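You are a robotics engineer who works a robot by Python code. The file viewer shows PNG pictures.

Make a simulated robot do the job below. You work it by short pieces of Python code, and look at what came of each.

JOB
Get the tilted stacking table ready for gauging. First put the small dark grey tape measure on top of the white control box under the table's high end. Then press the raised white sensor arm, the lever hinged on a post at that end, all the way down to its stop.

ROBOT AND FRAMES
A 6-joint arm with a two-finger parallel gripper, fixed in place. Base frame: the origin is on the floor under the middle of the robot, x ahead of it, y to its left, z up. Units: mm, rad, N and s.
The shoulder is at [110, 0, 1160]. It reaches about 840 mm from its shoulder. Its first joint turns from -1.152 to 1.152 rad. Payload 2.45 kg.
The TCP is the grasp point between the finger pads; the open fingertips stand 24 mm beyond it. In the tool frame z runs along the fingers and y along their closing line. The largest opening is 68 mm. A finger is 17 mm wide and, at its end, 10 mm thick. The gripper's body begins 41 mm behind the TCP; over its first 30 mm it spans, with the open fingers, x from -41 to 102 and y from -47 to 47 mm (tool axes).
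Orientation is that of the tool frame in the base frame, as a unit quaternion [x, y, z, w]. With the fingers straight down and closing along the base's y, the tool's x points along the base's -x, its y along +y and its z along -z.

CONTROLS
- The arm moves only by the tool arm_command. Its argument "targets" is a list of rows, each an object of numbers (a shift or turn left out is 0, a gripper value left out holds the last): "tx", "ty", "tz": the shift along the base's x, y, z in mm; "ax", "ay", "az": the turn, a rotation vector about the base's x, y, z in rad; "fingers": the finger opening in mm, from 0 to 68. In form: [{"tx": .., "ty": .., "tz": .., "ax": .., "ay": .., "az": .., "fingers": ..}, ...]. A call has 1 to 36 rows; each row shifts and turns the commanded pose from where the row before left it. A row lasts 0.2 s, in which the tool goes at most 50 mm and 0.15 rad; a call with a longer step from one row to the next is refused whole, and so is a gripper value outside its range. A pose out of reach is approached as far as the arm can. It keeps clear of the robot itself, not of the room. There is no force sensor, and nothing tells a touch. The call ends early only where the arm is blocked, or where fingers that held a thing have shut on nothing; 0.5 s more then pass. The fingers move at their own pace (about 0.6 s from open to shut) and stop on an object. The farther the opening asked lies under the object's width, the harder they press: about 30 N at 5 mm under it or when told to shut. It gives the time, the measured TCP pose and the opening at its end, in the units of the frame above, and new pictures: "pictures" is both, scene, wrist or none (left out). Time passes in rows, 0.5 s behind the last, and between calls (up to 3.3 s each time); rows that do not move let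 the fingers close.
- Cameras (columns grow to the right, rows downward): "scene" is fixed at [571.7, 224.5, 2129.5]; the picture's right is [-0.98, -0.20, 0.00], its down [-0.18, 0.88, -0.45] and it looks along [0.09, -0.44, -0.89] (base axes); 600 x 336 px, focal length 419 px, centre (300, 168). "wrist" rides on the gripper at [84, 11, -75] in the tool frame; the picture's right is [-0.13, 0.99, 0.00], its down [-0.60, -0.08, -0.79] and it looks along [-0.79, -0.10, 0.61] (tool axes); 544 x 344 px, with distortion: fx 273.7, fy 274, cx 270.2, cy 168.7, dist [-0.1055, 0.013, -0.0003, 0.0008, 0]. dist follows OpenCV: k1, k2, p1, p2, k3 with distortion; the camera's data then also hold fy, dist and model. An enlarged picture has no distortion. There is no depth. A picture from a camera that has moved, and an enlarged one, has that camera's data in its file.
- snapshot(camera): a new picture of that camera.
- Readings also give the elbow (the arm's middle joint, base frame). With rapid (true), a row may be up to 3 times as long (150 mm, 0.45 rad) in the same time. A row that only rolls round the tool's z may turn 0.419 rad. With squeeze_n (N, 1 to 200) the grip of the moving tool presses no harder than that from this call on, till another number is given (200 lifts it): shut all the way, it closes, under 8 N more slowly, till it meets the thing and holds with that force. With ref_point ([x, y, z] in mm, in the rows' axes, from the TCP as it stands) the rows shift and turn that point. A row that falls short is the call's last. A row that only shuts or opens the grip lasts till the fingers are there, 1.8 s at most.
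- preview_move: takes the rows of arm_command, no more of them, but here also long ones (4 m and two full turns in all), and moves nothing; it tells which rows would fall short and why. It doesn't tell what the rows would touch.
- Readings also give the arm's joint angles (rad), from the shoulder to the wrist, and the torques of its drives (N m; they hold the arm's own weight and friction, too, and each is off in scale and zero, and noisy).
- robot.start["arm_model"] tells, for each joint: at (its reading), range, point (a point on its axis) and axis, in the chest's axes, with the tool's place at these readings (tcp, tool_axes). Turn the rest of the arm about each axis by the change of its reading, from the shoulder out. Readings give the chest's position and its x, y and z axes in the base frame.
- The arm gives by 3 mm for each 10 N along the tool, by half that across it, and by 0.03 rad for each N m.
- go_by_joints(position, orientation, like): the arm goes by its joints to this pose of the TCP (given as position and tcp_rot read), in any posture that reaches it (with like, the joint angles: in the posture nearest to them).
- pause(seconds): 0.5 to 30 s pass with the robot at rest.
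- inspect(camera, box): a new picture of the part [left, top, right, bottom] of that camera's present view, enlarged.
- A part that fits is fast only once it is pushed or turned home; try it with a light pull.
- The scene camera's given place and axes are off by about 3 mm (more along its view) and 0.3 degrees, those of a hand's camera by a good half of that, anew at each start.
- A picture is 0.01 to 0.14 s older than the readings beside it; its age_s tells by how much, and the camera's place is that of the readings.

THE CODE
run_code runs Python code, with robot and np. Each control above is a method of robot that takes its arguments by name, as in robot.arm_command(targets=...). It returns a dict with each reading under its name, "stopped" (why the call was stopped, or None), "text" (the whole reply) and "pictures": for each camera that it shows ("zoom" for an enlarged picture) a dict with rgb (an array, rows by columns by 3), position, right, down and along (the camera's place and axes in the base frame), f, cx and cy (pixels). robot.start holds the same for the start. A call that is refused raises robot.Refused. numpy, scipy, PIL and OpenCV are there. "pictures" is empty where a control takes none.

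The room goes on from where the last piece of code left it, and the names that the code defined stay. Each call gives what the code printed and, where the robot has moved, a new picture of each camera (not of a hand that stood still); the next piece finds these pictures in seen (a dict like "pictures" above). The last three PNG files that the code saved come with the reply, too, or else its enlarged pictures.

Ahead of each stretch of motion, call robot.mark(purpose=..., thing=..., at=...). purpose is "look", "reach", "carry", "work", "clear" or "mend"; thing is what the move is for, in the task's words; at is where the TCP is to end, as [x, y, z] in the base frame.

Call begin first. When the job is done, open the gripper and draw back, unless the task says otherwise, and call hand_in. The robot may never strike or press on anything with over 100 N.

Request:
begin()

```text
The code runs in /workdir/runs/start0.
t: 0.0
position: [457.7, 46.7, 1369.2]
tcp_rot: [0.0, 1.0, 0.0, 0.0]
width: 68.1
joint angles: [-0.136, -0.045, 0.0, 1.499, -0.002, 1.688, 0.136]
joint torques: [-0.43, -4.96, 0.72, -4.46, -0.07, 0.01, -0.15]
elbow: [124.1, 4.3, 1478.1]
chest position: [109.8, 0.2, 1160.4]
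chest axes: [[1.0, 0.0, 0.0], [0.0, 1.0, 0.0], [0.0, 0.0, 1.0]]
at 0 s; pictures: scene, wrist
```

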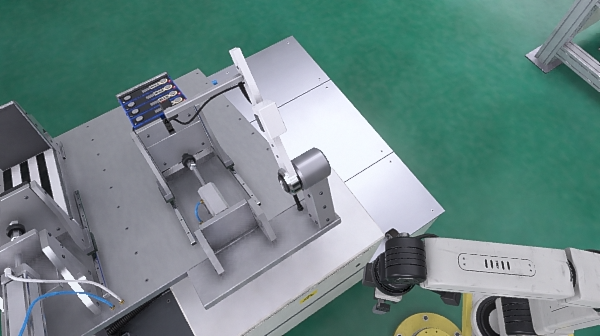

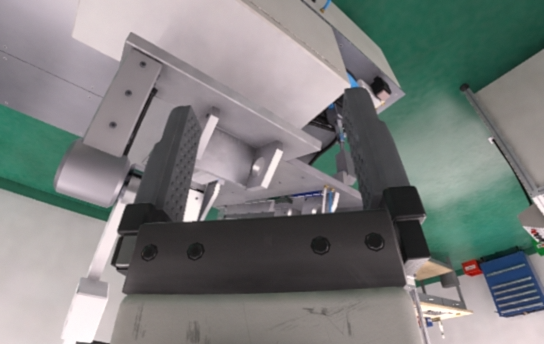

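```python
print(robot.start.keys())
for k,v in robot.start.items():
    if k!='pictures': print(k, v)
for c,p in robot.start['pictures'].items():
    print(c,{k:v for k,v in p.items() if k!='rgb'})
from PIL import Image
r=robot.inspect(camera='scene',box=[100,20,400,188]); p=r['pictures']['zoom']; print(p['rgb'].shape, {k:v for k,v in p.items() if k!='rgb'})
Image.fromarray(p['rgb']).save('a.png')
r=robot.inspect(camera='scene',box=[150,168,450,336]); p=r['pictures']['zoom']
Image.fromarray(p['rgb']).save('b.png')
r=robot.inspect(camera='scene',box=[0,168,300,336]); p=r['pictures']['zoom']
Image.fromarray(p['rgb']).save('c.png')
```

```text
dict_keys(['stopped', 'text', 't', 'position', 'tcp_rot', 'width', 'joint angles', 'joint torques', 'elbow', 'chest position', 'chest axes', 'pictures', 'arm_model'])
stopped None
text t: 0.0
position: [457.7, 46.7, 1369.2]
tcp_rot: [0.0, 1.0, 0.0, 0.0]
width: 68.1
joint angles: [-0.136, -0.045, 0.0, 1.499, -0.002, 1.688, 0.136]
joint torques: [-0.43, -4.96, 0.72, -4.46, -0.07, 0.01, -0.15]
elbow: [124.1, 4.3, 1478.1]
chest position: [109.8, 0.2, 1160.4]
chest axes: [[1.0, 0.0, 0.0], [0.0, 1.0, 0.0], [0.0, 0.0, 1.0]]
t 0.0
position [457.7, 46.7, 1369.2]
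tcp_rot [0.0, 1.0, 0.0, 0.0]
width 68.1
joint angles [-0.136, -0.045, 0.0, 1.499, -0.002, 1.688, 0.136]
joint torques [-0.43, -4.96, 0.72, -4.46, -0.07, 0.01, -0.15]
elbow [124.1, 4.3, 1478.1]
chest position [109.8, 0.2, 1160.4]
chest axes [[1.0, 0.0, 0.0], [0.0, 1.0, 0.0], [0.0, 0.0, 1.0]]
arm_model {'at': [-0.13666, -0.04555, 0.0, 1.49854, -0.00087, 1.68721, 0.13631], 'range': [[-1.11701, 1.11701], [-0.31416, 2.70526], [0.0, 0.0], [0.03491, 2.56563], [-2.86234, 2.86234], [-2.00713, 2.00713], [-3.00197, 3.00197]], 'point': [[0.0, 0.0, -118.0], [0.0, 0.0, 0.0], [-4.3, -0.6, 94.9], [14.1, 1.9, 317.8], [118.8, 16.3, 359.1], [348.4, 47.9, 386.6], [348.5, 47.8, 320.6]], 'axis': [[0.0, 0.0, -1.0], [-0.1362, 0.9907, 0.0], [0.0, 0.0, 0.0], [-0.1362, 0.9907, 0.0], [0.9838, 0.1352, 0.1175], [-0.1361, 0.9907, -0.0009], [0.0015, -0.0008, -1.0]], 'slides': [False, False, False, False, False, False, False], 'tcp': [348.6, 47.8, 209.6], 'tool_axes': [[-1.0, -0.0002, -0.0015], [-0.0002, 1.0, -0.0008], [0.0015, -0.0008, -1.0]]}
scene {'position': array([ 571.7,  224.5, 2129.5]), 'right': array([-0.9794, -0.2019,  0.    ]), 'down': array([-0.1804,  0.8753, -0.4487]), 'along': array([ 0.0906, -0.4395, -0.8937]), 'f': 419.4, 'cx': 300.0, 'cy': 168.0, 'age_s': 0.045}
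wrist {'position': array([ 374. ,   58.8, 1444.5]), 'right': array([ 0.1283,  0.9917, -0.0014]), 'down': array([ 0.6023, -0.0769,  0.7946]), 'along': array([ 0.7879, -0.1027, -0.6072]), 'f': 273.7, 'cx': 270.2, 'cy': 168.7, 'fy': 274.0, 'dist': array([-0.1055,  0.013 , -0.0003,  0.0008,  0.    ]), 'model': 'radial', 'age_s': 0.025}
(336, 600, 3) {'position': array([ 571.7,  224.5, 2129.5]), 'right': array([-0.9794, -0.2019,  0.    ]), 'down': array([-0.1804,  0.8753, -0.4487]), 'along': array([ 0.0906, -0.4395, -0.8937]), 'f': 838.7, 'cx': 400.0, 'cy': 296.0, 'age_s': 0.045}
at 0 s; pictures: a.png, b.png, c.png
```

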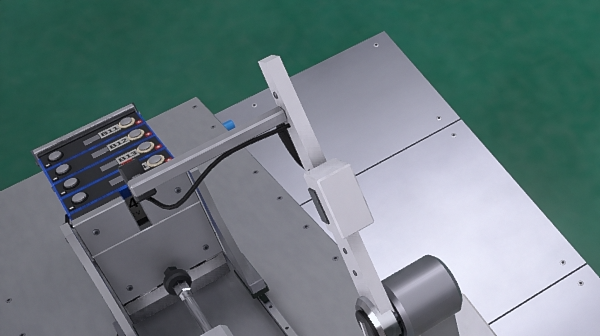

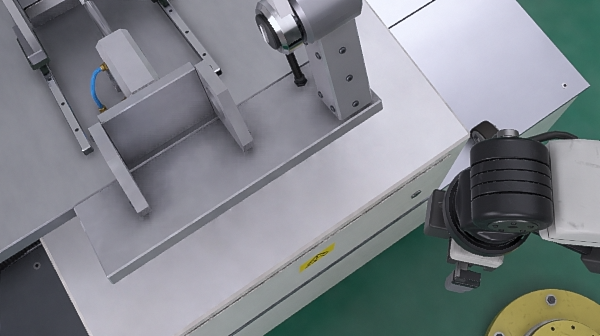

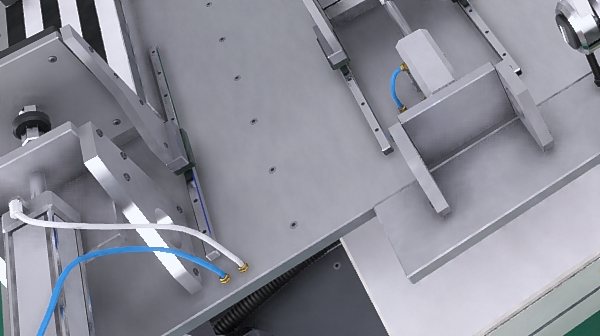

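```python
def zoom(cam,box,name,scale=1):
    r=robot.inspect(camera=cam,box=box); p=r['pictures']['zoom']
    im=Image.fromarray(p['rgb'])
    if scale!=1: im=im.resize((int(im.width*scale),int(im.height*scale)),Image.LANCZOS)
    im.save(name); print(name,p['rgb'].shape,{k:p[k] for k in('f','cx','cy')})
    return p
z1=zoom('scene',[350,206,450,262],'a.png',2)
z2=zoom('wrist',[0,0,272,172],'b.png',2)
z3=zoom('wrist',[0,130,300,344],'c.png',2)
```

```text
a.png (336, 600, 3) {'f': 2516.1, 'cx': -300.0, 'cy': -228.0}
b.png (346, 544, 3) {'f': 462.5, 'cx': 540.9, 'cy': 337.7}
c.png (346, 544, 3) {'f': 375.3, 'cx': 455.5, 'cy': 59.7}
at 0 s; pictures: a.png, b.png, c.png
```

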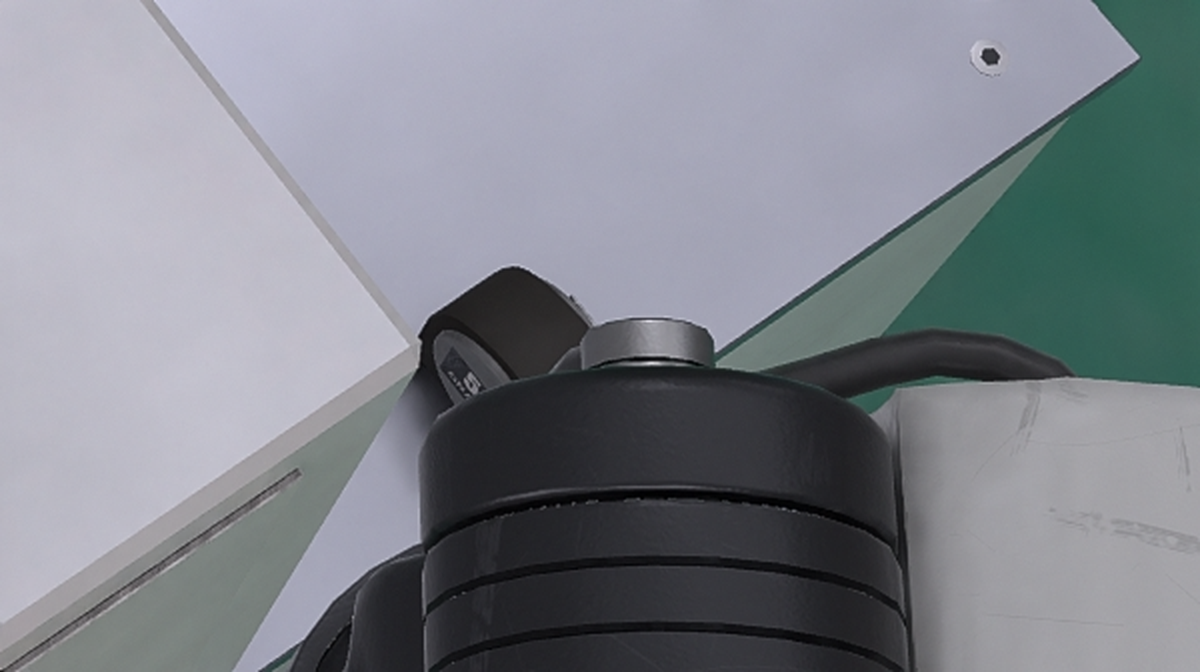

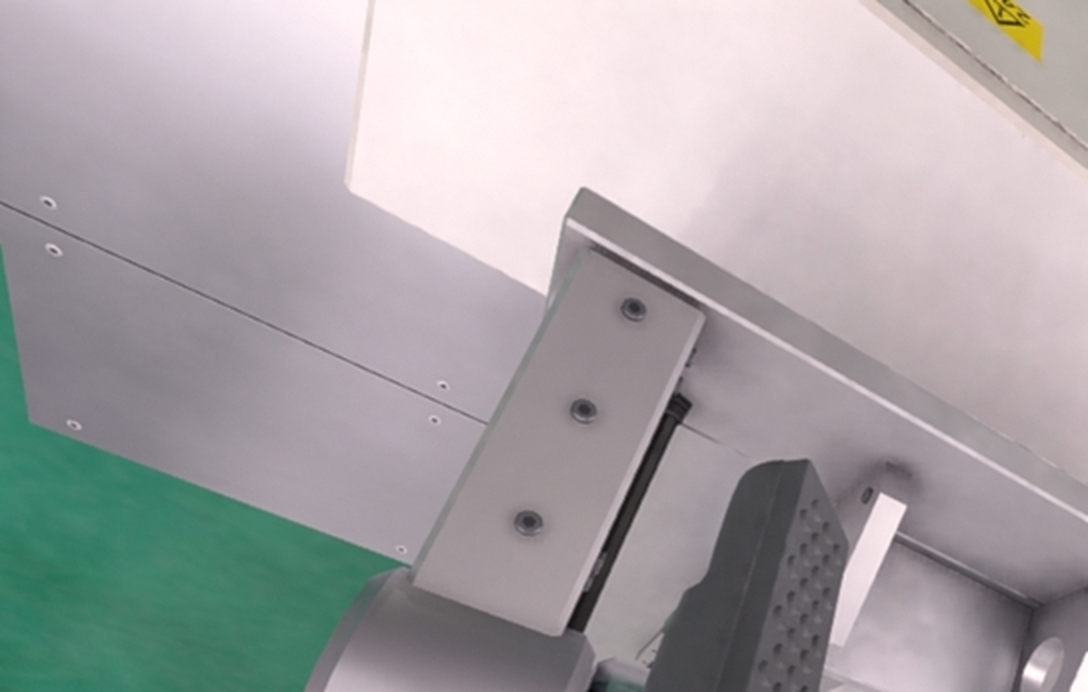

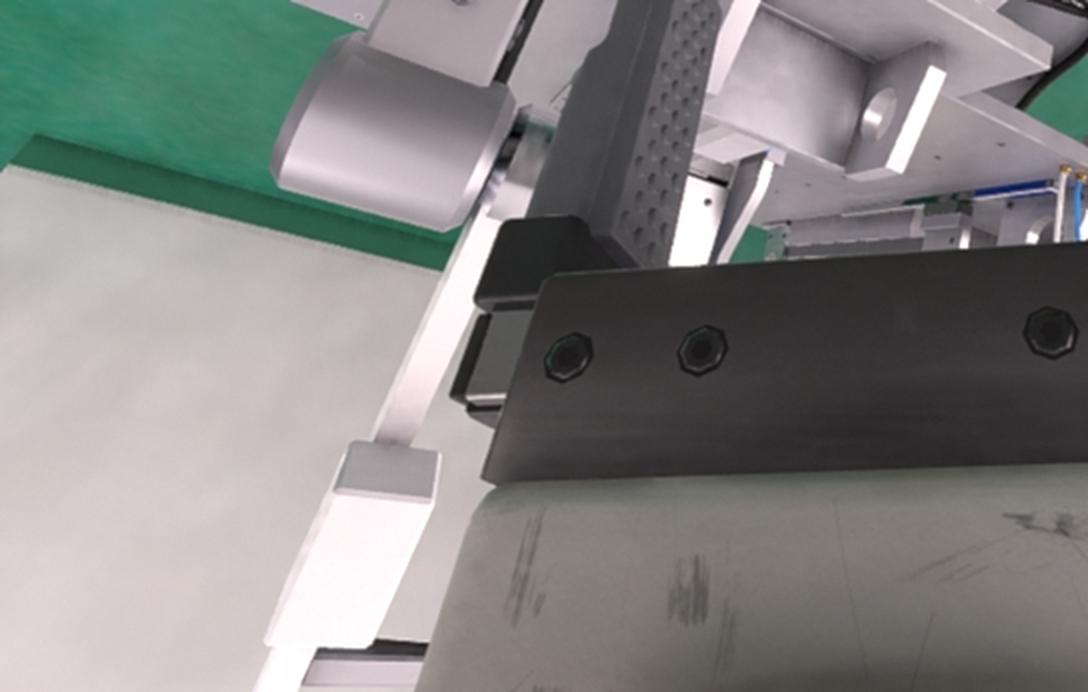

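```python
import cv2
from scipy.spatial.transform import Rotation as Rot
np.set_printoptions(precision=3,suppress=True)
def ray(p,u,v):
    if 'dist' in p and p.get('dist') is not None and np.any(np.array(p['dist'])!=0):
        K=np.array([[p['f'],0,p['cx']],[0,p.get('fy',p['f']),p['cy']],[0,0,1]])
        x,y=cv2.undistortPointsIter(np.array([[[u,v]]],float),K,np.array(p['dist']),None,None,(3,100,1e-9))[0,0]
    else:
        x=(u-p['cx'])/p['f']; y=(v-p['cy'])/p.get('fy',p['f'])
    d=np.array(p['along'])+x*np.array(p['right'])+y*np.array(p['down'])
    return np.array(p['position'],float), d/np.linalg.norm(d)
def proj(p,X):
    X=np.atleast_2d(X)-p['position']
    x=X@p['right']/(X@p['along']); y=X@p['down']/(X@p['along'])
    if 'dist' in p and p.get('dist') is not None:
        k1,k2,p1,p2,k3=p['dist']; r2=x*x+y*y; s=1+k1*r2+k2*r2*r2+k3*r2**3
        x,y=x*s+2*p1*x*y+p2*(r2+2*x*x), y*s+p1*(r2+2*y*y)+2*p2*x*y
    return np.c_[p['cx']+p['f']*x, p['cy']+p.get('fy',p['f'])*y]
def tri(*rays):
    A=np.zeros((3,3));b=np.zeros(3)
    for o,d in rays:
        M=np.eye(3)-np.outer(d,d);A+=M;b+=M@o
    X=np.linalg.solve(A,b)
    return X,[round(float(np.linalg.norm(np.cross(X-o,d))),1) for o,d in rays]
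def onz(r,z):
    o,d=r; return o+d*(z-o[2])/d[2]
print({k:v for k,v in z2.items() if k!='rgb'})
S=robot.start['pictures']['scene']; W0=robot.start['pictures']['wrist']
sa=lambda u,v: ray(S,100+u/2,20+v/2)
sb=lambda u,v: ray(S,150+u/2,168+v/2)
w2=lambda u,v: ray(z2,u/2,v/2)
w3=lambda u,v: ray(z3,u/2,v/2)
print('plate',tri(sa(376,45),w2(74,424)),tri(sa(440,118),w2(53,249)),tri(sa(452,133),w2(47,202)),tri(sa(254,105),w2(401,549)),sep='\n')
print('post screws',tri(sb(355,103),w2(634,308)),tri(sb(349,77),w2(583,410)),tri(sb(342,50),w2(528,521)),sep='\n')
print('table corner',tri(sb(382,101),w2(568,220)))
z4=zoom('scene',[250,130,370,230],'a.png',2)
z5=zoom('scene',[200,40,320,150],'b.png',2)
z6=zoom('wrist',[200,0,480,200],'c.png',2)
```

```text
{'position': array([ 374. ,   58.8, 1444.5]), 'right': array([ 0.128,  0.992, -0.001]), 'down': array([ 0.602, -0.077,  0.795]), 'along': array([ 0.788, -0.103, -0.607]), 'f': 462.5, 'cx': 540.9, 'cy': 337.7, 'age_s': 0.025}
plate
(array([  939.07 , -1280.766,   492.595]), [6.8, 6.8])
(array([  735.971, -1078.21 ,   496.196]), [5.1, 5.1])
(array([  699.447, -1054.411,   478.316]), [6.8, 6.8])
(array([ 1195.719, -1035.732,   486.112]), [7.0, 7.0])
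post screws
(array([ 575.339, -165.978, 1064.136]), [2.9, 2.9])
(array([ 588.744, -179.717, 1117.217]), [2.7, 2.7])
(array([ 602.445, -193.046, 1168.789]), [2.9, 2.9])
table corner (array([ 539.898, -180.2  , 1052.615]), [2.8, 2.8])
a.png (336, 600, 3) {'f': 1409.0, 'cx': 266.4, 'cy': 127.7}
b.png (336, 600, 3) {'f': 1280.9, 'cx': 422.2, 'cy': 391.0}
c.png (346, 544, 3) {'f': 426.0, 'cx': 146.9, 'cy': 293.3}
at 0 s; pictures: a.png, b.png, c.png
```

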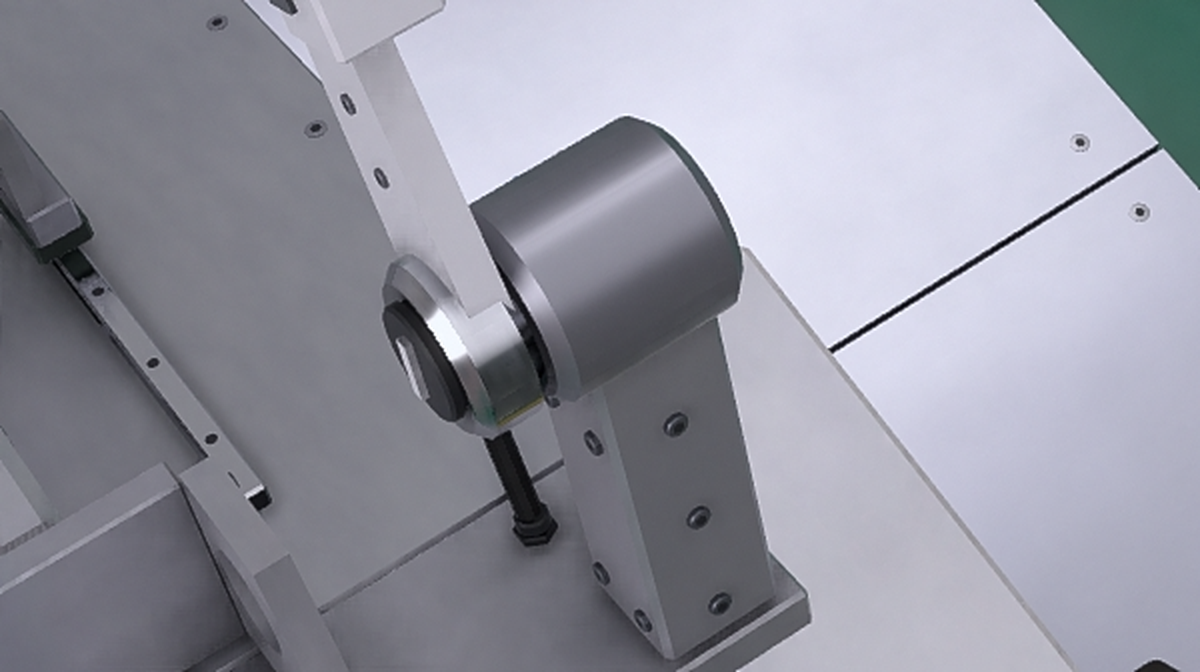

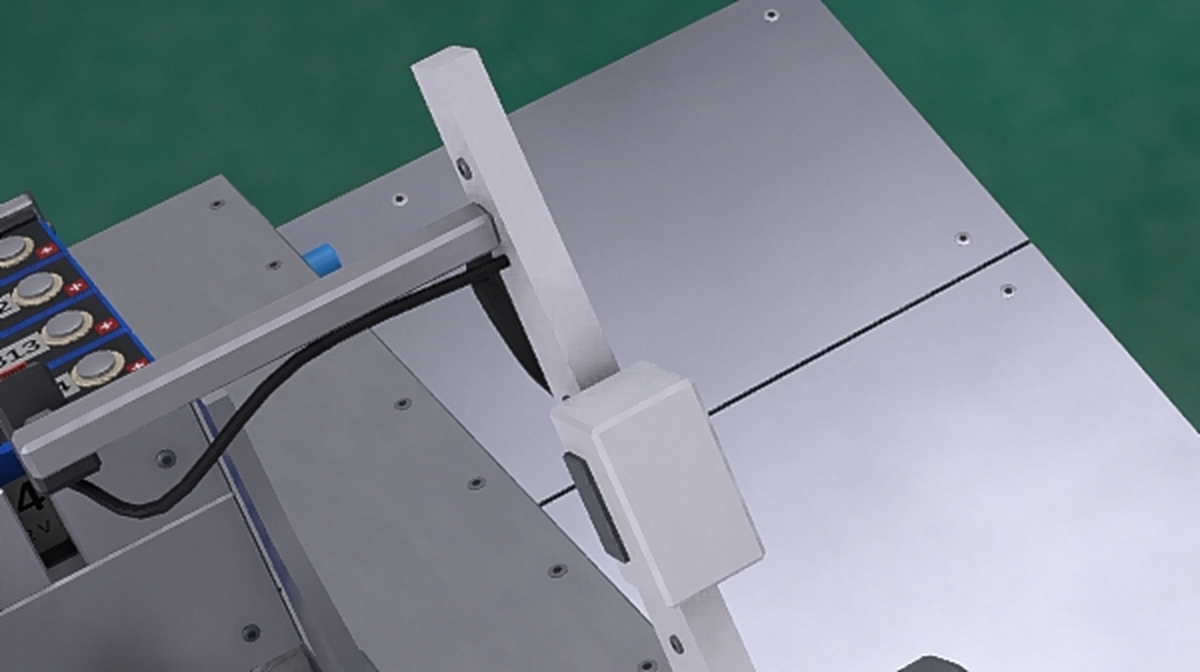

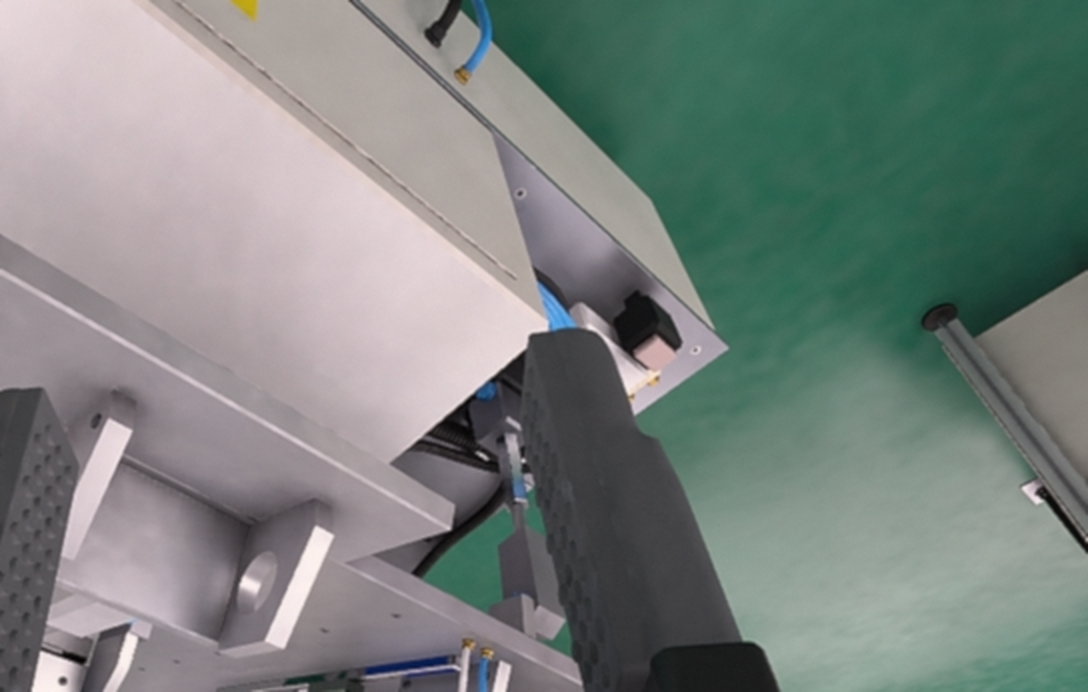

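```python
Z=lambda p:(lambda u,v: ray(p,u/2,v/2))
r1,r4,r5,r6=Z(z1),Z(z4),Z(z5),Z(z6)
print('box far corner',tri(r4(746,250),w2(347,184)))
print('post screws',tri(r4(720,603),w2(634,308)),tri(r4(698,517),w2(583,410)),tri(r4(676,424),w2(528,521)),sep='\n')
print('table corner top',tri(r4(808,594),w2(568,220)),'bottom',tri(r4(811,622),w2(583,187)))
print('table corner left top',tri(sb(109,277),r6(451,531)))
print('lever box', tri(r5(765,556),w3(335,492)), tri(r5(673,606),w3(432,502)), tri(r5(692,380),w3(265,642)), tri(r5(594,432),w3(372,645)),sep='\n')
for z in (700,750,800,850,900,950):
    print(z,'near corner',onz(r1(420,345),z),'far',onz(r4(746,250),z),onz(w2(347,184),z),'left',onz(r6(547,325),z), 'scene left edge',onz(sb(41,240),z),onz(sb(88,335),z))
for z in (450,500,550,600,650,700,750):
    print(z,'tape',onz(r1(510,320),z),'plate corner',onz(r1(1138,58),z), onz(sa(385,31),z), onz(w2(30,420),z), onz(r6(728,348),z))
```

```text
box far corner (array([ 593.437, -441.321,  834.282]), [4.3, 4.3])
post screws
(array([ 574.276, -164.784, 1066.147]), [2.9, 2.9])
(array([ 588.125, -178.512, 1118.306]), [3.0, 3.0])
(array([ 601.691, -192.429, 1169.653]), [2.7, 2.7])
table corner top (array([ 540.082, -180.589, 1052.117]), [2.7, 2.7]) bottom (array([ 536.023, -177.125, 1032.541]), [3.6, 3.6])
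table corner left top (array([ 836.078,  113.005, 1048.859]), [3.2, 3.2])
lever box
(array([ 691.24 , -227.848, 1376.084]), [2.2, 2.2])
(array([ 718.028, -202.035, 1375.703]), [1.9, 1.9])
(array([ 721.821, -259.06 , 1427.191]), [1.8, 1.8])
(array([ 749.112, -231.471, 1427.44 ]), [1.1, 1.1])
700 near corner [ 369.323 -280.721  700.   ] far [ 598.674 -506.312  700.   ] [ 639.02  -556.394  700.   ] left [934.476 247.312 700.   ] scene left edge [1049.183   47.275  700.   ] [926.226 172.679 700.   ]
750 near corner [ 376.401 -263.05   750.   ] far [ 597.731 -480.751  750.   ] [ 621.221 -515.078  750.   ] left [896.835 234.651 750.   ] scene left edge [1032.482   53.474  750.   ] [913.826 174.491 750.   ]
800 near corner [ 383.48  -245.379  800.   ] far [ 596.787 -455.189  800.   ] [ 603.423 -473.763  800.   ] left [859.194 221.991 800.   ] scene left edge [1015.781   59.672  800.   ] [901.426 176.304 800.   ]
850 near corner [ 390.559 -227.707  850.   ] far [ 595.844 -429.627  850.   ] [ 585.624 -432.447  850.   ] left [821.553 209.331 850.   ] scene left edge [999.08   65.871 850.   ] [889.025 178.117 850.   ]
900 near corner [ 397.637 -210.036  900.   ] far [ 594.9   -404.065  900.   ] [ 567.826 -391.131  900.   ] left [783.912 196.671 900.   ] scene left edge [982.379  72.07  900.   ] [876.625 179.929 900.   ]
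950 near corner [ 404.716 -192.365  950.   ] far [ 593.957 -378.503  950.   ] [ 550.027 -349.815  950.   ] left [746.27 184.01 950.  ] scene left edge [965.678  78.269 950.   ] [864.224 181.742 950.   ]
450 tape [ 304.39  -384.335  450.   ] plate corner [  96.044 -525.979  450.   ] [  940.475 -1366.725   450.   ] [  947.447 -1398.722   450.   ] [1193.864  566.841  450.   ]
500 tape [ 312.348 -366.209  500.   ] plate corner [ 110.204 -503.636  500.   ] [  929.497 -1319.353   500.   ] [  918.616 -1325.442   500.   ] [1152.644  541.298  500.   ]
550 tape [ 320.306 -348.084  550.   ] plate corner [ 124.365 -481.294  550.   ] [  918.518 -1271.981   550.   ] [  889.786 -1252.163   550.   ] [1111.425  515.756  550.   ]
600 tape [ 328.264 -329.958  600.   ] plate corner [ 138.526 -458.952  600.   ] [  907.539 -1224.609   600.   ] [  860.955 -1178.884   600.   ] [1070.205  490.213  600.   ]
650 tape [ 336.222 -311.833  650.   ] plate corner [ 152.686 -436.61   650.   ] [  896.561 -1177.237   650.   ] [  832.124 -1105.605   650.   ] [1028.985  464.671  650.   ]
700 tape [ 344.18  -293.707  700.   ] plate corner [ 166.847 -414.267  700.   ] [  885.582 -1129.865   700.   ] [  803.293 -1032.326   700.   ] [987.765 439.128 700.   ]
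750 tape [ 352.138 -275.582  750.   ] plate corner [ 181.008 -391.925  750.   ] [  874.603 -1082.493   750.   ] [ 774.462 -959.047  750.   ] [946.545 413.586 750.   ]
at 0 s; pictures: none, as the robot has not moved
```

```python
from scipy.spatial.transform import Slerp
from scipy.interpolate import PchipInterpolator, CubicSpline
ang=np.radians(44.8)
U=np.array([np.cos(ang),np.sin(ang),0]); V=np.array([np.sin(ang),-np.cos(ang),0]); ZZ=np.array([0,0,1.])
def uvz(X): X=np.array(X); return np.array([X@U,X@V,X[...,2]]).T
def xyz(u,v,z): return u*U+v*V+z*ZZ
R0=Rot.from_quat([0,1,0,0])
cmd={'p':np.array(robot.start['position']),'R':R0}
last=robot.start
def rows_from(poses,fing=None):
    rows=[];p,R=cmd['p'],cmd['R']
    for i,(q,Q) in enumerate(poses):
        d=q-p; a=(Q*R.inv()).as_rotvec()
        row=dict(tx=float(d[0]),ty=float(d[1]),tz=float(d[2]),ax=float(a[0]),ay=float(a[1]),az=float(a[2]))
        if fing is not None:
            f=fing[i] if hasattr(fing,'__len__') else fing
            if f is not None: row['fingers']=float(f)
        rows.append(row);p,R=q,Q
    return rows
def plan(wps,step=40,astep=0.12,ramp=3):
    P=[cmd['p']]+[np.array(w[0],float) for w in wps]; Rs=[cmd['R']]+[w[1] for w in wps]
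    s=[0]
    for i in range(1,len(P)):
        s.append(s[-1]+max(np.linalg.norm(P[i]-P[i-1])/step,(Rs[i]*Rs[i-1].inv()).magnitude()/astep,1e-3))
    s=np.array(s); M=np.array([U,V,ZZ])
    f=PchipInterpolator(s,np.array(P)@M.T); sl=Slerp(s,Rot.concatenate(Rs))
    n=max(1,int(np.ceil(s[-1])))
    while True:
        w=np.array([min(1,(i+1)/(ramp),(n-i)/(ramp)) for i in range(n)])
        ss=np.minimum(np.cumsum(w)/w.sum()*s[-1],s[-1])
        pts=f(ss)@M
        if w.sum()>=s[-1] and np.linalg.norm(np.diff(np.vstack([P[0],pts]),axis=0),axis=1).max()<49: break
        n+=1
    return [(pts[i],sl(ss[i])) for i in range(n)]
def run(poses,fing=None,**kw):
    global last
    r=robot.arm_command(targets=rows_from(poses,fing),**kw); last=r
    if r['stopped'] is None: cmd['p'],cmd['R']=poses[-1]
    else: cmd['p'],cmd['R']=np.array(r['position']),Rot.from_quat(r['tcp_rot'])
    print(r['text']); print('stopped',r['stopped'],'cmd',poses[-1][0],'uvz',uvz(r['position']))
    return r
Rg=Rot.from_rotvec([0,0,-np.radians(45.2)])*R0
print(Rg.as_matrix())
A=xyz(0,372,760); print(A)
ps=plan([(A,Rg)]); print(len(ps))
print(robot.preview_move(targets=rows_from(ps+[(xyz(-18,472,525),Rg)]))['text'])
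```

```text
[[-0.705  0.71   0.   ]
 [ 0.71   0.705  0.   ]
 [ 0.     0.    -1.   ]]
[ 262.124 -263.96   760.   ]
20
every row is in reach
at 0 s; pictures: scene, wrist
```

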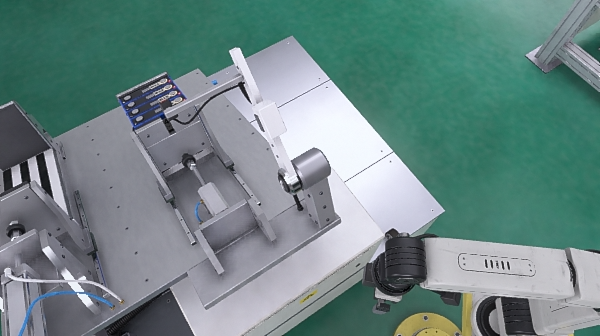

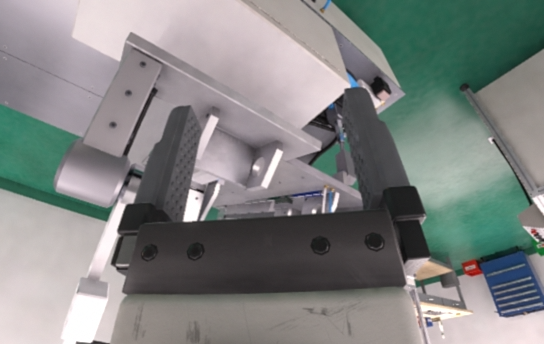

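```python
robot.mark(purpose='reach',thing='tape measure',at=[320,-348,525])
r=run(ps,68)
```

```text
t: 4.4
position: [263.2, -264.1, 759.5]
tcp_rot: [0.384, 0.923, 0.001, 0.001]
width: 68.1
joint angles: [1.047, 1.091, 0.0, 2.103, -0.017, -0.051, -0.241]
joint torques: [-0.72, -9.34, 0.68, 0.62, 0.02, -0.09, -0.2]
elbow: [257.8, -252.0, 1281.0]
joints allow a turn about the tool's z of: [3.491, -2.967]
chest position: [109.8, 0.2, 1160.4]
chest axes: [[1.0, 0.0, 0.0], [0.0, 1.0, 0.0], [0.0, 0.0, 1.0]]
stopped None cmd [ 262.124 -263.96   760.   ] uvz [  0.665 372.857 759.5  ]
at 4 s; pictures: scene, wrist
```

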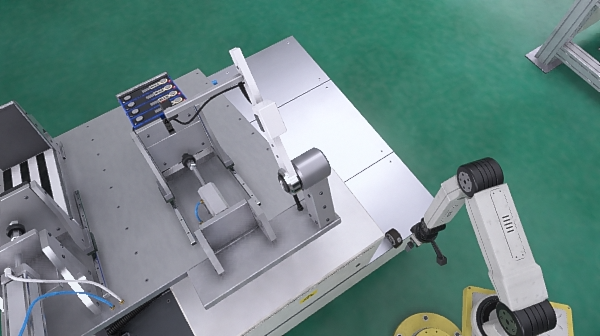

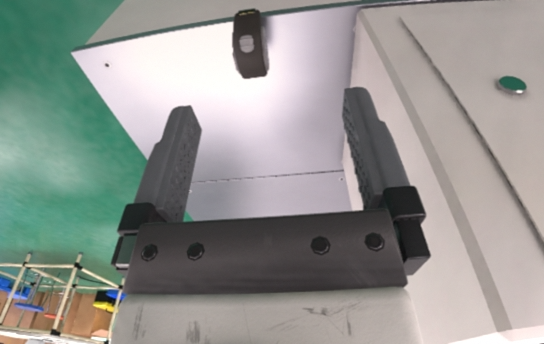

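```python
W1=seen['wrist']
t1=zoom('scene',[350,210,450,266],'a.png',2)
t2=zoom('wrist',[180,0,320,90],'b.png',2)
t3=zoom('wrist',[40,0,400,228],'c.png',2)
```

```text
a.png (336, 600, 3) {'f': 2516.1, 'cx': -300.0, 'cy': -252.0}
b.png (346, 544, 3) {'f': 959.2, 'cx': 348.1, 'cy': 623.7}
c.png (346, 544, 3) {'f': 367.7, 'cx': 355.6, 'cy': 258.3}
at 4 s; pictures: a.png, b.png, c.png
```

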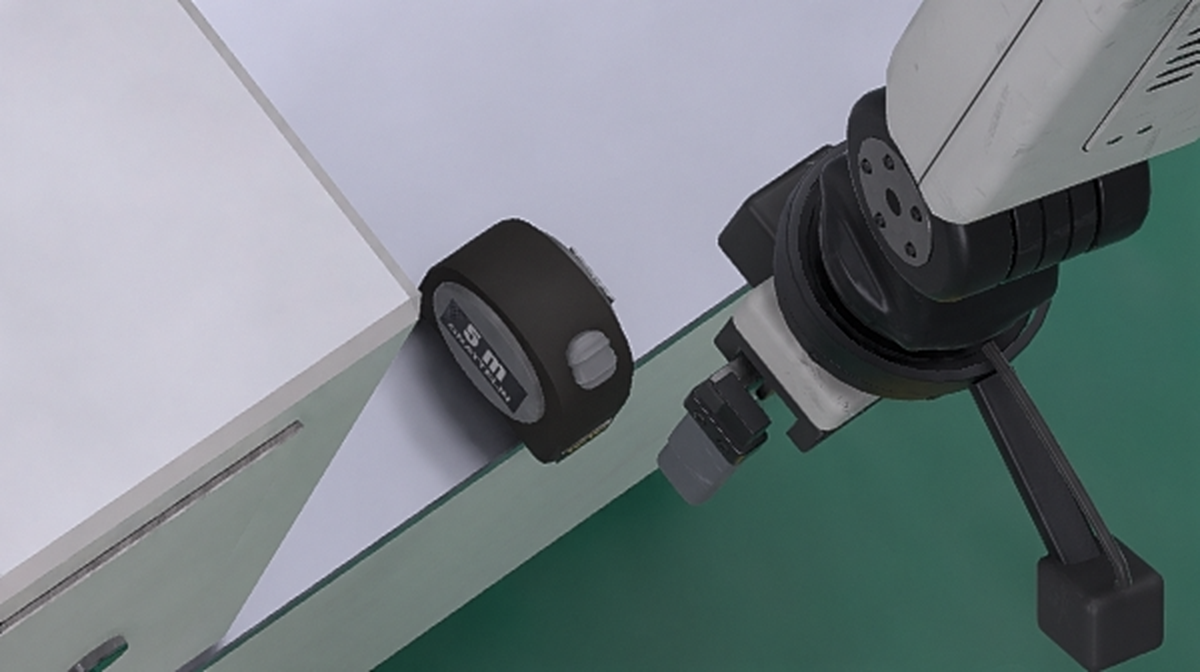

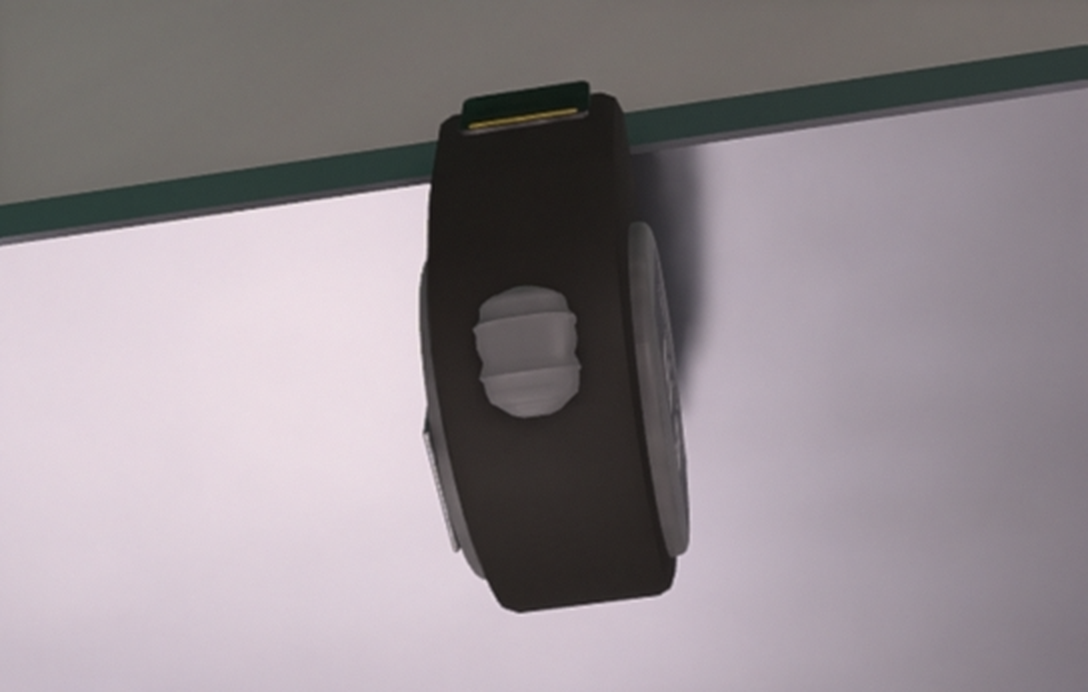

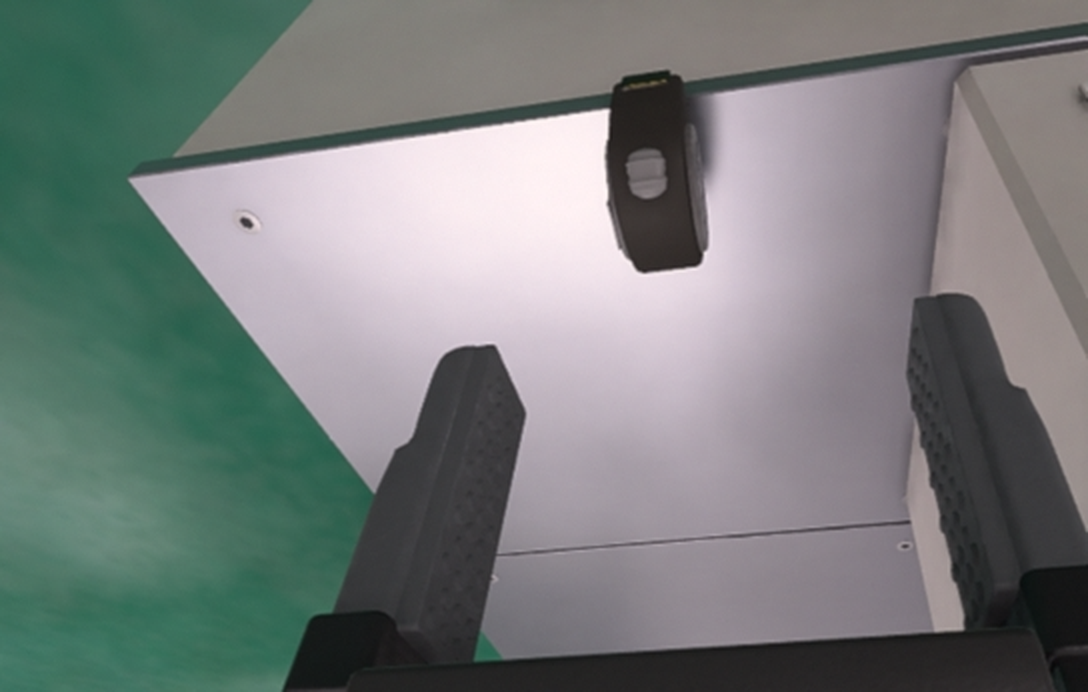

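```python
from scipy.optimize import least_squares
obs={}  # name -> list of (pic,u,v) ; u,v in 2x pictures
def add(n,*l):
    obs.setdefault(n,[]).extend(l)
Sa=dict(S); Sa.update(f=838.7,cx=400.,cy=296.); Sb=dict(S); Sb.update(f=838.7,cx=300.,cy=0.)
add('pl_s1',(z5,771,15),(z2,74,424))
add('pl_s2',(z5,963,238),(z2,53,249))
add('pl_s3',(z5,1008,291),(z2,47,202))
add('pl_s4',(z5,400,199),(z2,401,549))
add('pl_s5',(z1,990,56),(t3,247,222))
add('pl_s6',(z2,434,419),(t3,905,546))
add('pl_c',(z1,1139,57),(t3,129,179))
add('bx_far',(z4,746,250),(z2,347,184))
add('post1',(z4,720,603),(z2,634,308));add('post2',(z4,698,517),(z2,583,410));add('post3',(z4,676,424),(z2,528,521))
add('tb_r',(z4,808,594),(z2,568,220)); add('tb_l',(Sb,218,554),(z6,451,531))
add('lb1',(z5,765,556),(z3,335,492));add('lb2',(z5,673,606),(z3,432,502));add('lb3',(z5,692,380),(z3,265,642));add('lb4',(z5,594,432),(z3,372,645))
add('tp_btn',(t1,593,360),(t2,527,345))
add('tp_hookR',(t1,560,457),(t2,579,110)); add('tp_hookL',(t1,609,423),(t2,469,126))
def isscene(p): return abs(p['position'][2]-2129.5)<1
cal=np.zeros(12)
def corr(p,c=None):
    c=cal if c is None else c
    c=c[:6] if isscene(p) else c[6:]
    M=np.array([p['right'],p['down'],p['along']]).T
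    if isscene(p): M=np.array([S['right'],S['down'],S['along']]).T
    M2=M@Rot.from_rotvec(c[3:]).as_matrix()
    q={k:v for k,v in p.items()}; q.update(position=np.array(p['position'])+M@c[:3],right=M2[:,0],down=M2[:,1],along=M2[:,2]); return q
def BA(verbose=True):
    global cal,PT
    names=list(obs); X0=[tri(*[ray(p,u/2,v/2) for p,u,v in obs[n]])[0] for n in names]
    sig=np.array([2,2,4]+[np.radians(.2)]*3+[1.2,1.2,2.2]+[np.radians(.15)]*3)
    def res(x):
        c=x[:12]*sig; X=x[12:].reshape(-1,3); out=list(x[:12])
        for n,P in zip(names,X):
            for p,u,v in obs[n]:
                s=np.hypot(0.8,p['f']*(0.0002 if isscene(p) else 0.0012))
                out+=list((proj(corr(p,c),P)[0]-[u/2,v/2])/s)
        for g in('pl_','tb_','bx_'):
            z=np.array([P[2] for n,P in zip(names,X) if n.startswith(g)]); out+=list((z-z.mean())/0.7)
        return np.array(out)
    s=least_squares(res,np.r_[np.zeros(12),np.ravel(X0)],loss='soft_l1',f_scale=2)
    cal=s.x[:12]*sig; PT=dict(zip(names,s.x[12:].reshape(-1,3)))
    print('cost',s.cost,'cal/sig',s.x[:12])
    if verbose:
        for n in names: print(n,uvz(PT[n]).round(1),[np.round(proj(corr(p),PT[n])[0]*2-[u,v]).tolist() for p,u,v in obs[n]])
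BA()
cr=lambda p,u,v: ray(corr(p),u/2,v/2)
def onu(r,u):
    o,d=r; return o+d*(u-o@U)/(d@U)
```

```text
cost 245.4435371105406 cal/sig [-0.174 -0.05  -0.135  0.646  0.892 -0.187  0.151 -0.14  -0.186 -0.154
  1.312  1.876]
pl_s1 [-247.9 1589.9  471.4] [[0.0, 0.0], [-0.0, 0.0]]
pl_s2 [-250.2 1303.   471.4] [[-0.0, 0.0], [-1.0, 1.0]]
pl_s3 [-250.5 1239.4  471.4] [[-0.0, 0.0], [-0.0, 0.0]]
pl_s4 [ 113.6 1588.2  471.4] [[-0.0, -0.0], [-0.0, -1.0]]
pl_s5 [-256.5  467.5  471.4] [[0.0, -0.0], [0.0, -1.0]]
pl_s6 [ 138.7 1278.6  471.3] [[27.0, -2.0], [-6.0, 194.0]]
pl_c [-300.3  438.4  471.4] [[1.0, -0.0], [1.0, -0.0]]
bx_far [106.7 734.  827.4] [[-0.0, 0.0], [-1.0, -0.0]]
post1 [ 290.2  520.5 1066.8] [[-0.0, 1.0], [-1.0, 0.0]]
post2 [ 290.2  540.6 1118. ] [[0.0, -0.0], [0.0, -0.0]]
post3 [ 289.9  560.4 1168.9] [[-0.0, 0.0], [-0.0, 0.0]]
tb_r [ 254.9  507.6 1053.1] [[-0.0, 1.0], [-2.0, 1.0]]
tb_l [ 670.   506.1 1053.3] [[-0.0, -1.0], [2.0, -1.0]]
lb1 [ 328.4  649.4 1375.4] [[1.0, -1.0], [1.0, 0.0]]
lb2 [ 365.7  649.7 1375.2] [[0.0, -0.0], [0.0, -0.0]]
lb3 [ 328.   693.5 1426.4] [[0.0, -0.0], [1.0, 0.0]]
lb4 [ 366.7  693.  1426.6] [[-1.0, 1.0], [-2.0, -0.0]]
tp_btn [-33.1 436.3 536.9] [[-1.0, 2.0], [-1.0, 1.0]]
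tp_hookR [-23.6 423.7 484.5] [[1.0, -3.0], [2.0, -2.0]]
tp_hookL [-42.3 422.6 488.3] [[-0.0, 1.0], [-0.0, 0.0]]
at 4 s; pictures: none, as the robot has not moved
```

```python
del obs['pl_s6']; BA()
for n,(u,v) in dict(label=(489,353),e1=(440,285),e2=(535,422)).items(): print(n,uvz(onu(cr(t1,u,v),-14)))
for n,(u,v) in dict(noseR=(545,461),backR=(425,275)).items(): print(n,uvz(onu(cr(t1,u,v),-17)))
for n,(u,v,z) in dict(noseL=(440,125,480),noseR=(622,100,480),topL=(497,603,540),topR=(672,585,540),discR1=(640,223,495),discR2=(683,553,533),clip=(455,550,530),clip2=(424,432,520)).items(): print(n,uvz(onz(cr(t2,u,v),z)))
zb=PT['bx_far'][2]
print('box near',uvz(onz(cr(t1,418,296),zb)),'left',uvz(onz(cr(z6,547,325),zb)), 'foot',uvz(onz(cr(t3,954,82),471.4)),uvz(onz(cr(t3,972,66),471.4)),uvz(onz(cr(t3,906,500),471.4)))
```

```text
cost 7.432748423204205 cal/sig [-0.396  0.073 -0.093  0.703  1.128  0.09   0.254 -0.142 -0.33   0.305
  1.075  1.254]
pl_s1 [-248.4 1587.   474.2] [[-0.0, 0.0], [-0.0, -0.0]]
pl_s2 [-250.5 1300.6  474.2] [[0.0, 0.0], [-0.0, 0.0]]
pl_s3 [-250.8 1237.1  474.2] [[0.0, -0.0], [0.0, -0.0]]
pl_s4 [ 112.5 1585.4  474.2] [[-0.0, -0.0], [-0.0, -1.0]]
pl_s5 [-255.5  466.2  474.2] [[0.0, 0.0], [0.0, 0.0]]
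pl_c [-299.2  437.1  474.1] [[1.0, 0.0], [1.0, 0.0]]
bx_far [106.2 733.1 828.6] [[0.0, -0.0], [0.0, 0.0]]
post1 [ 289.8  520.4 1066.7] [[-0.0, 0.0], [-0.0, 0.0]]
post2 [ 289.8  540.4 1118. ] [[0.0, -1.0], [1.0, -0.0]]
post3 [ 289.6  560.1 1169.1] [[0.0, -0.0], [0.0, -0.0]]
tb_r [ 254.3  507.6 1052.5] [[-0.0, 1.0], [-1.0, 0.0]]
tb_l [ 669.8  506.3 1052.6] [[-0.0, -1.0], [1.0, -1.0]]
lb1 [ 328.3  649.  1375.6] [[0.0, -0.0], [1.0, 0.0]]
lb2 [ 365.5  649.4 1375.3] [[-0.0, 0.0], [-0.0, 0.0]]
lb3 [ 327.9  693.  1426.6] [[-0.0, 0.0], [-0.0, -0.0]]
lb4 [ 366.6  692.7 1426.7] [[-1.0, 1.0], [-2.0, -0.0]]
tp_btn [-33.3 435.6 537.1] [[-1.0, 2.0], [-1.0, 1.0]]
tp_hookR [-23.9 423.1 484.4] [[1.0, -3.0], [2.0, -2.0]]
tp_hookL [-42.6 421.9 488.3] [[-0.0, 1.0], [-0.0, 0.0]]
label [-14.    459.155 517.41 ]
e1 [-14.    485.925 520.362]
e2 [-14.    433.241 511.572]
noseR [-17.    423.84  487.357]
backR [-17.    493.522 506.37 ]
noseL [-48.715 424.198 480.   ]
noseR [-17.147 424.398 480.   ]
topL [-46.861 478.28  540.   ]
topR [-16.106 478.826 540.   ]
discR1 [-15.987 438.136 495.   ]
discR2 [-13.975 477.377 533.   ]
clip [-53.92 473.35 530.  ]
clip2 [-56.199 456.594 520.   ]
box near [103.686 440.371 828.579] left [748.024 435.331 828.579] foot [104.788 446.231 471.4  ] [111.966 440.444 471.4  ] [107.058 753.785 471.4  ]
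at 4 s; pictures: none, as the robot has not moved
```

```python
G=xyz(-34,458,522); print(G)
robot.mark(purpose='reach',thing='tape measure',at=G.tolist())
ps=plan([(xyz(-34,450,605),Rg)])
pv=robot.preview_move(targets=rows_from(ps+[(G,Rg)]))['text']; print(pv)
if 'every row' in pv:
    r=run(ps,68)
    t4=zoom('wrist',[150,0,390,152],'a.png',2)
    t5=zoom('wrist',[0,0,544,344],'b.png',2)
```

```text
[ 298.597 -348.941  522.   ]
every row is in reach
t: 6.2
position: [294.9, -342.5, 605.6]
tcp_rot: [0.383, 0.924, 0.001, 0.0]
width: 68.1
joint angles: [1.077, 1.609, 0.0, 1.4, 0.007, 0.134, -0.297]
joint torques: [-0.44, -11.2, 0.66, -0.38, -0.1, -0.07, -0.08]
elbow: [261.9, -277.5, 1117.7]
joints allow a turn about the tool's z of: [3.316, -2.793]
chest position: [109.8, 0.2, 1160.4]
chest axes: [[1.0, 0.0, 0.0], [0.0, 1.0, 0.0], [0.0, 0.0, 1.0]]
stopped None cmd [ 292.96  -343.264  605.   ] uvz [-32.085 450.825 605.6  ]
a.png (346, 544, 3) {'f': 579.5, 'cx': 272.9, 'cy': 380.9}
b.png (346, 544, 3) {'f': 230.5, 'cx': 271.0, 'cy': 168.8}
at 6 s; pictures: scene, wrist, a.png, b.png
```

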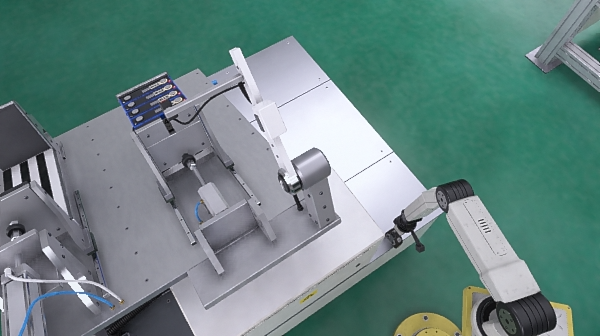

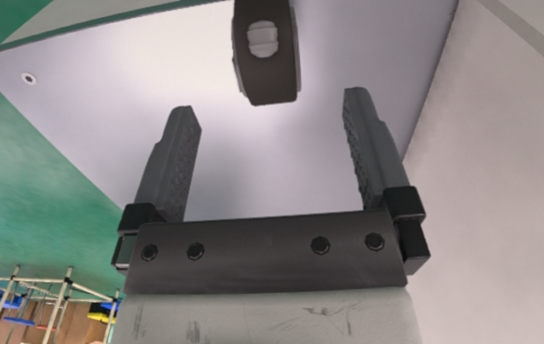

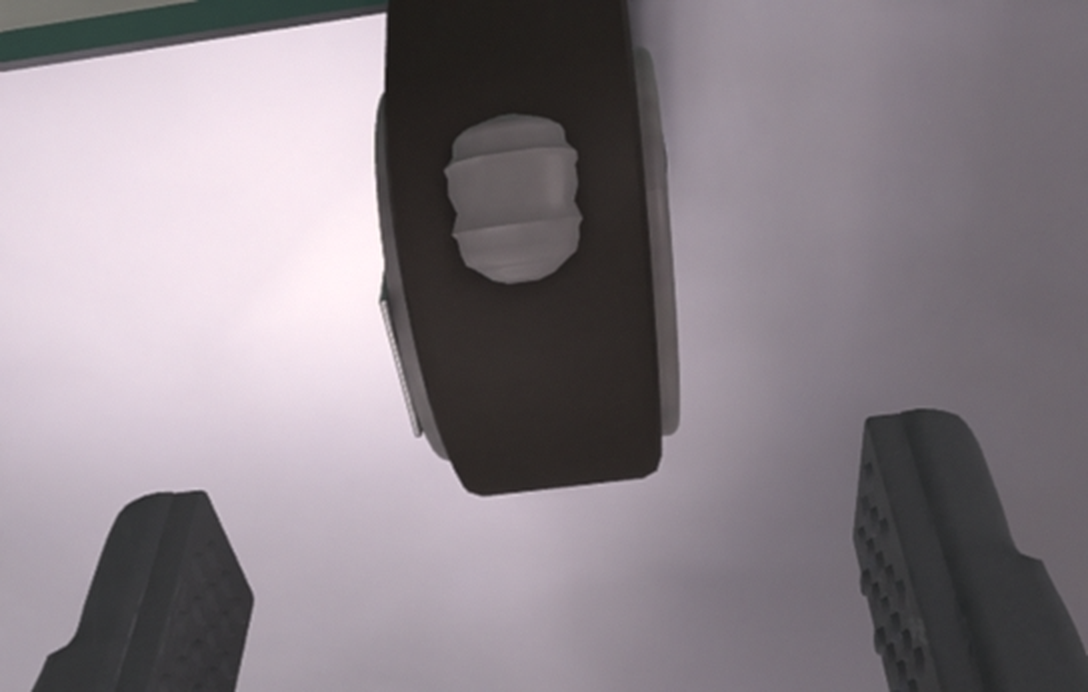

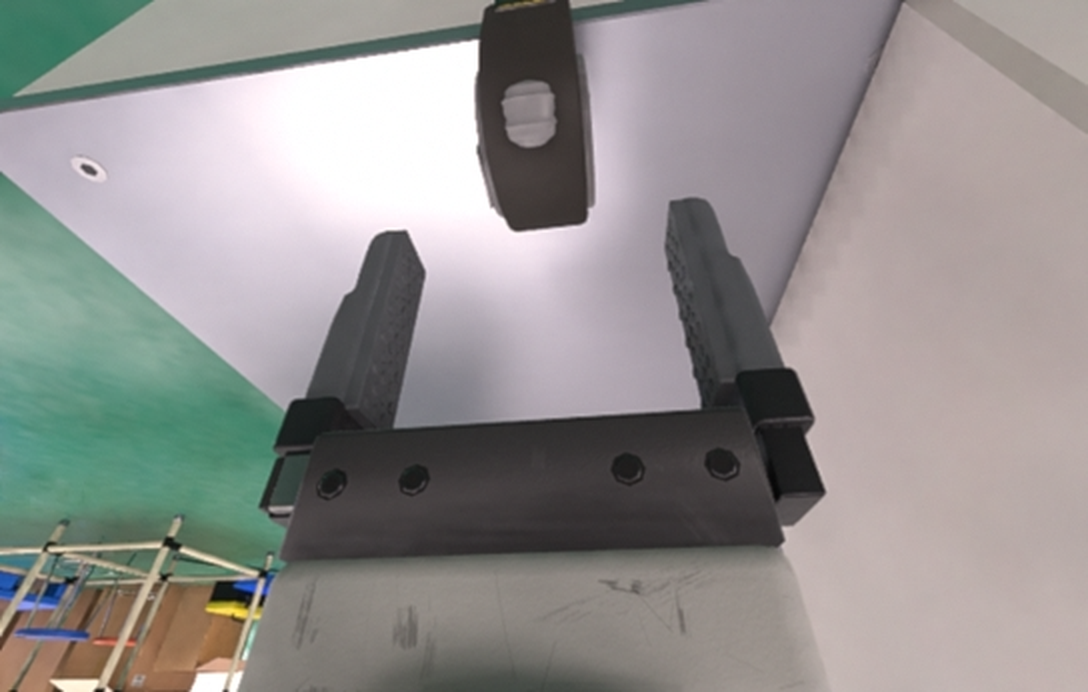

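```python
add('pl_s5',(t5,89,168))
add('tp_b1',(t2,473,328),(t4,444,170)); add('tp_b2',(t2,576,315),(t4,578,153)); add('tp_b3',(t2,480,378),(t4,452,236)); add('tp_b4',(t2,581,366),(t4,582,218))
add('tp_clip1',(t2,424,433),(t4,381,301),(t1,612,299)); add('tp_clip2',(t2,455,551),(t4,417,436),(t1,570,248))
BA()
for n,(u,v) in dict(label=(489,353),e1=(440,285),e2=(535,422)).items(): print(n,uvz(onu(cr(t1,u,v),-14)))
for n,(u,v,z) in dict(topL=(465,488,545),topR=(660,468,545),discR1=(648,50,500),discR2=(678,430,535),discL=(380,100,500)).items(): print(n,uvz(onz(cr(t4,u,v),z)))
```

```text
cost 13.456396157038249 cal/sig [-0.446  0.197 -0.529  1.036  1.336  0.77   0.845 -0.268 -0.414 -0.645
 -0.191  1.373]
pl_s1 [-251.3 1586.1  478.1] [[-0.0, -0.0], [0.0, -1.0]]
pl_s2 [-252.4 1299.5  478.1] [[-0.0, -0.0], [0.0, -0.0]]
pl_s3 [-252.5 1236.   478.1] [[-0.0, -0.0], [1.0, -1.0]]
pl_s4 [ 109.5 1585.2  478.1] [[-0.0, -0.0], [0.0, -2.0]]
pl_s5 [-254.8  464.7  478. ] [[1.0, 1.0], [-2.0, 1.0], [1.0, 1.0]]
pl_c [-298.1  436.   477.9] [[-0.0, 1.0], [-1.0, 1.0]]
bx_far [105.7 732.3 832. ] [[0.0, -0.0], [0.0, 0.0]]
post1 [ 289.4  520.3 1068.4] [[-0.0, 0.0], [-0.0, 0.0]]
post2 [ 289.4  540.2 1119.5] [[0.0, -0.0], [1.0, -0.0]]
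post3 [ 289.1  560.  1170.4] [[0.0, -0.0], [0.0, -0.0]]
tb_r [ 254.   507.5 1054.1] [[-0.0, 1.0], [-1.0, 0.0]]
tb_l [ 669.3  507.3 1054.1] [[-0.0, -1.0], [2.0, -1.0]]
lb1 [ 327.5  648.9 1376.8] [[0.0, -0.0], [1.0, 0.0]]
lb2 [ 364.8  649.4 1376.5] [[-0.0, 0.0], [-0.0, 0.0]]
lb3 [ 327.   692.9 1428. ] [[-0.0, 0.0], [-0.0, -0.0]]
lb4 [ 365.7  692.6 1428.1] [[-1.0, 1.0], [-2.0, -0.0]]
tp_btn [-33.4 435.2 539.2] [[-1.0, 2.0], [-2.0, 1.0]]
tp_hookR [-24.  422.8 486.7] [[1.0, -3.0], [2.0, -2.0]]
tp_hookL [-42.7 421.5 490.8] [[-0.0, 1.0], [-0.0, 0.0]]
tp_b1 [-44.  439.7 521.8] [[-0.0, -0.0], [0.0, 0.0]]
tp_b2 [-25.6 435.4 531.2] [[0.0, 1.0], [-0.0, -0.0]]
tp_b3 [-44.7 448.6 521.9] [[0.0, 3.0], [-0.0, -1.0]]
tp_b4 [-25.8 441.7 535.2] [[0.0, 1.0], [-0.0, -0.0]]
tp_clip1 [-53.5 448.5 536.9] [[-2.0, 1.0], [1.0, -1.0], [0.0, -0.0]]
tp_clip2 [-53.1 469.6 537.9] [[-2.0, 1.0], [2.0, -1.0], [1.0, -1.0]]
label [-14.    458.767 520.272]
e1 [-14.    485.49  523.433]
e2 [-14.    432.896 514.235]
topL [-46.773 474.563 545.   ]
topR [-18.228 474.738 545.   ]
discR1 [-15.108 437.018 500.   ]
discR2 [-14.971 476.027 535.   ]
discL [-54.449 438.53  500.   ]
at 6 s; pictures: none, as the robot has not moved
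```

```python
G=xyz(-35,457.5,525)
robot.mark(purpose='reach',thing='tape measure',at=G.tolist())
ps=plan([(G,Rg)],step=25,ramp=2)
r=run(ps+[(G,Rg)],[68]*len(ps)+[0],squeeze_n=30)
t6=zoom('scene',[350,210,450,266],'a.png',2)
```

```text
t: 8.6
position: [301.4, -349.0, 525.7]
tcp_rot: [0.384, 0.923, -0.001, 0.0]
width: 31.8
joint angles: [1.072, 1.899, 0.0, 1.011, -0.003, 0.232, -0.279]
joint torques: [-0.36, -10.44, 0.57, -1.14, -0.06, 0.03, -0.17]
elbow: [249.4, -255.1, 1029.4]
joints allow a turn about the tool's z of: [3.316, -2.618]
chest position: [109.8, 0.2, 1160.4]
chest axes: [[1.0, 0.0, 0.0], [0.0, 1.0, 0.0], [0.0, 0.0, 1.0]]
stopped None cmd [ 297.535 -349.291  525.   ] uvz [-32.053 460.017 525.7  ]
a.png (336, 600, 3) {'f': 2516.1, 'cx': -300.0, 'cy': -252.0}
at 9 s; pictures: scene, wrist, a.png
```

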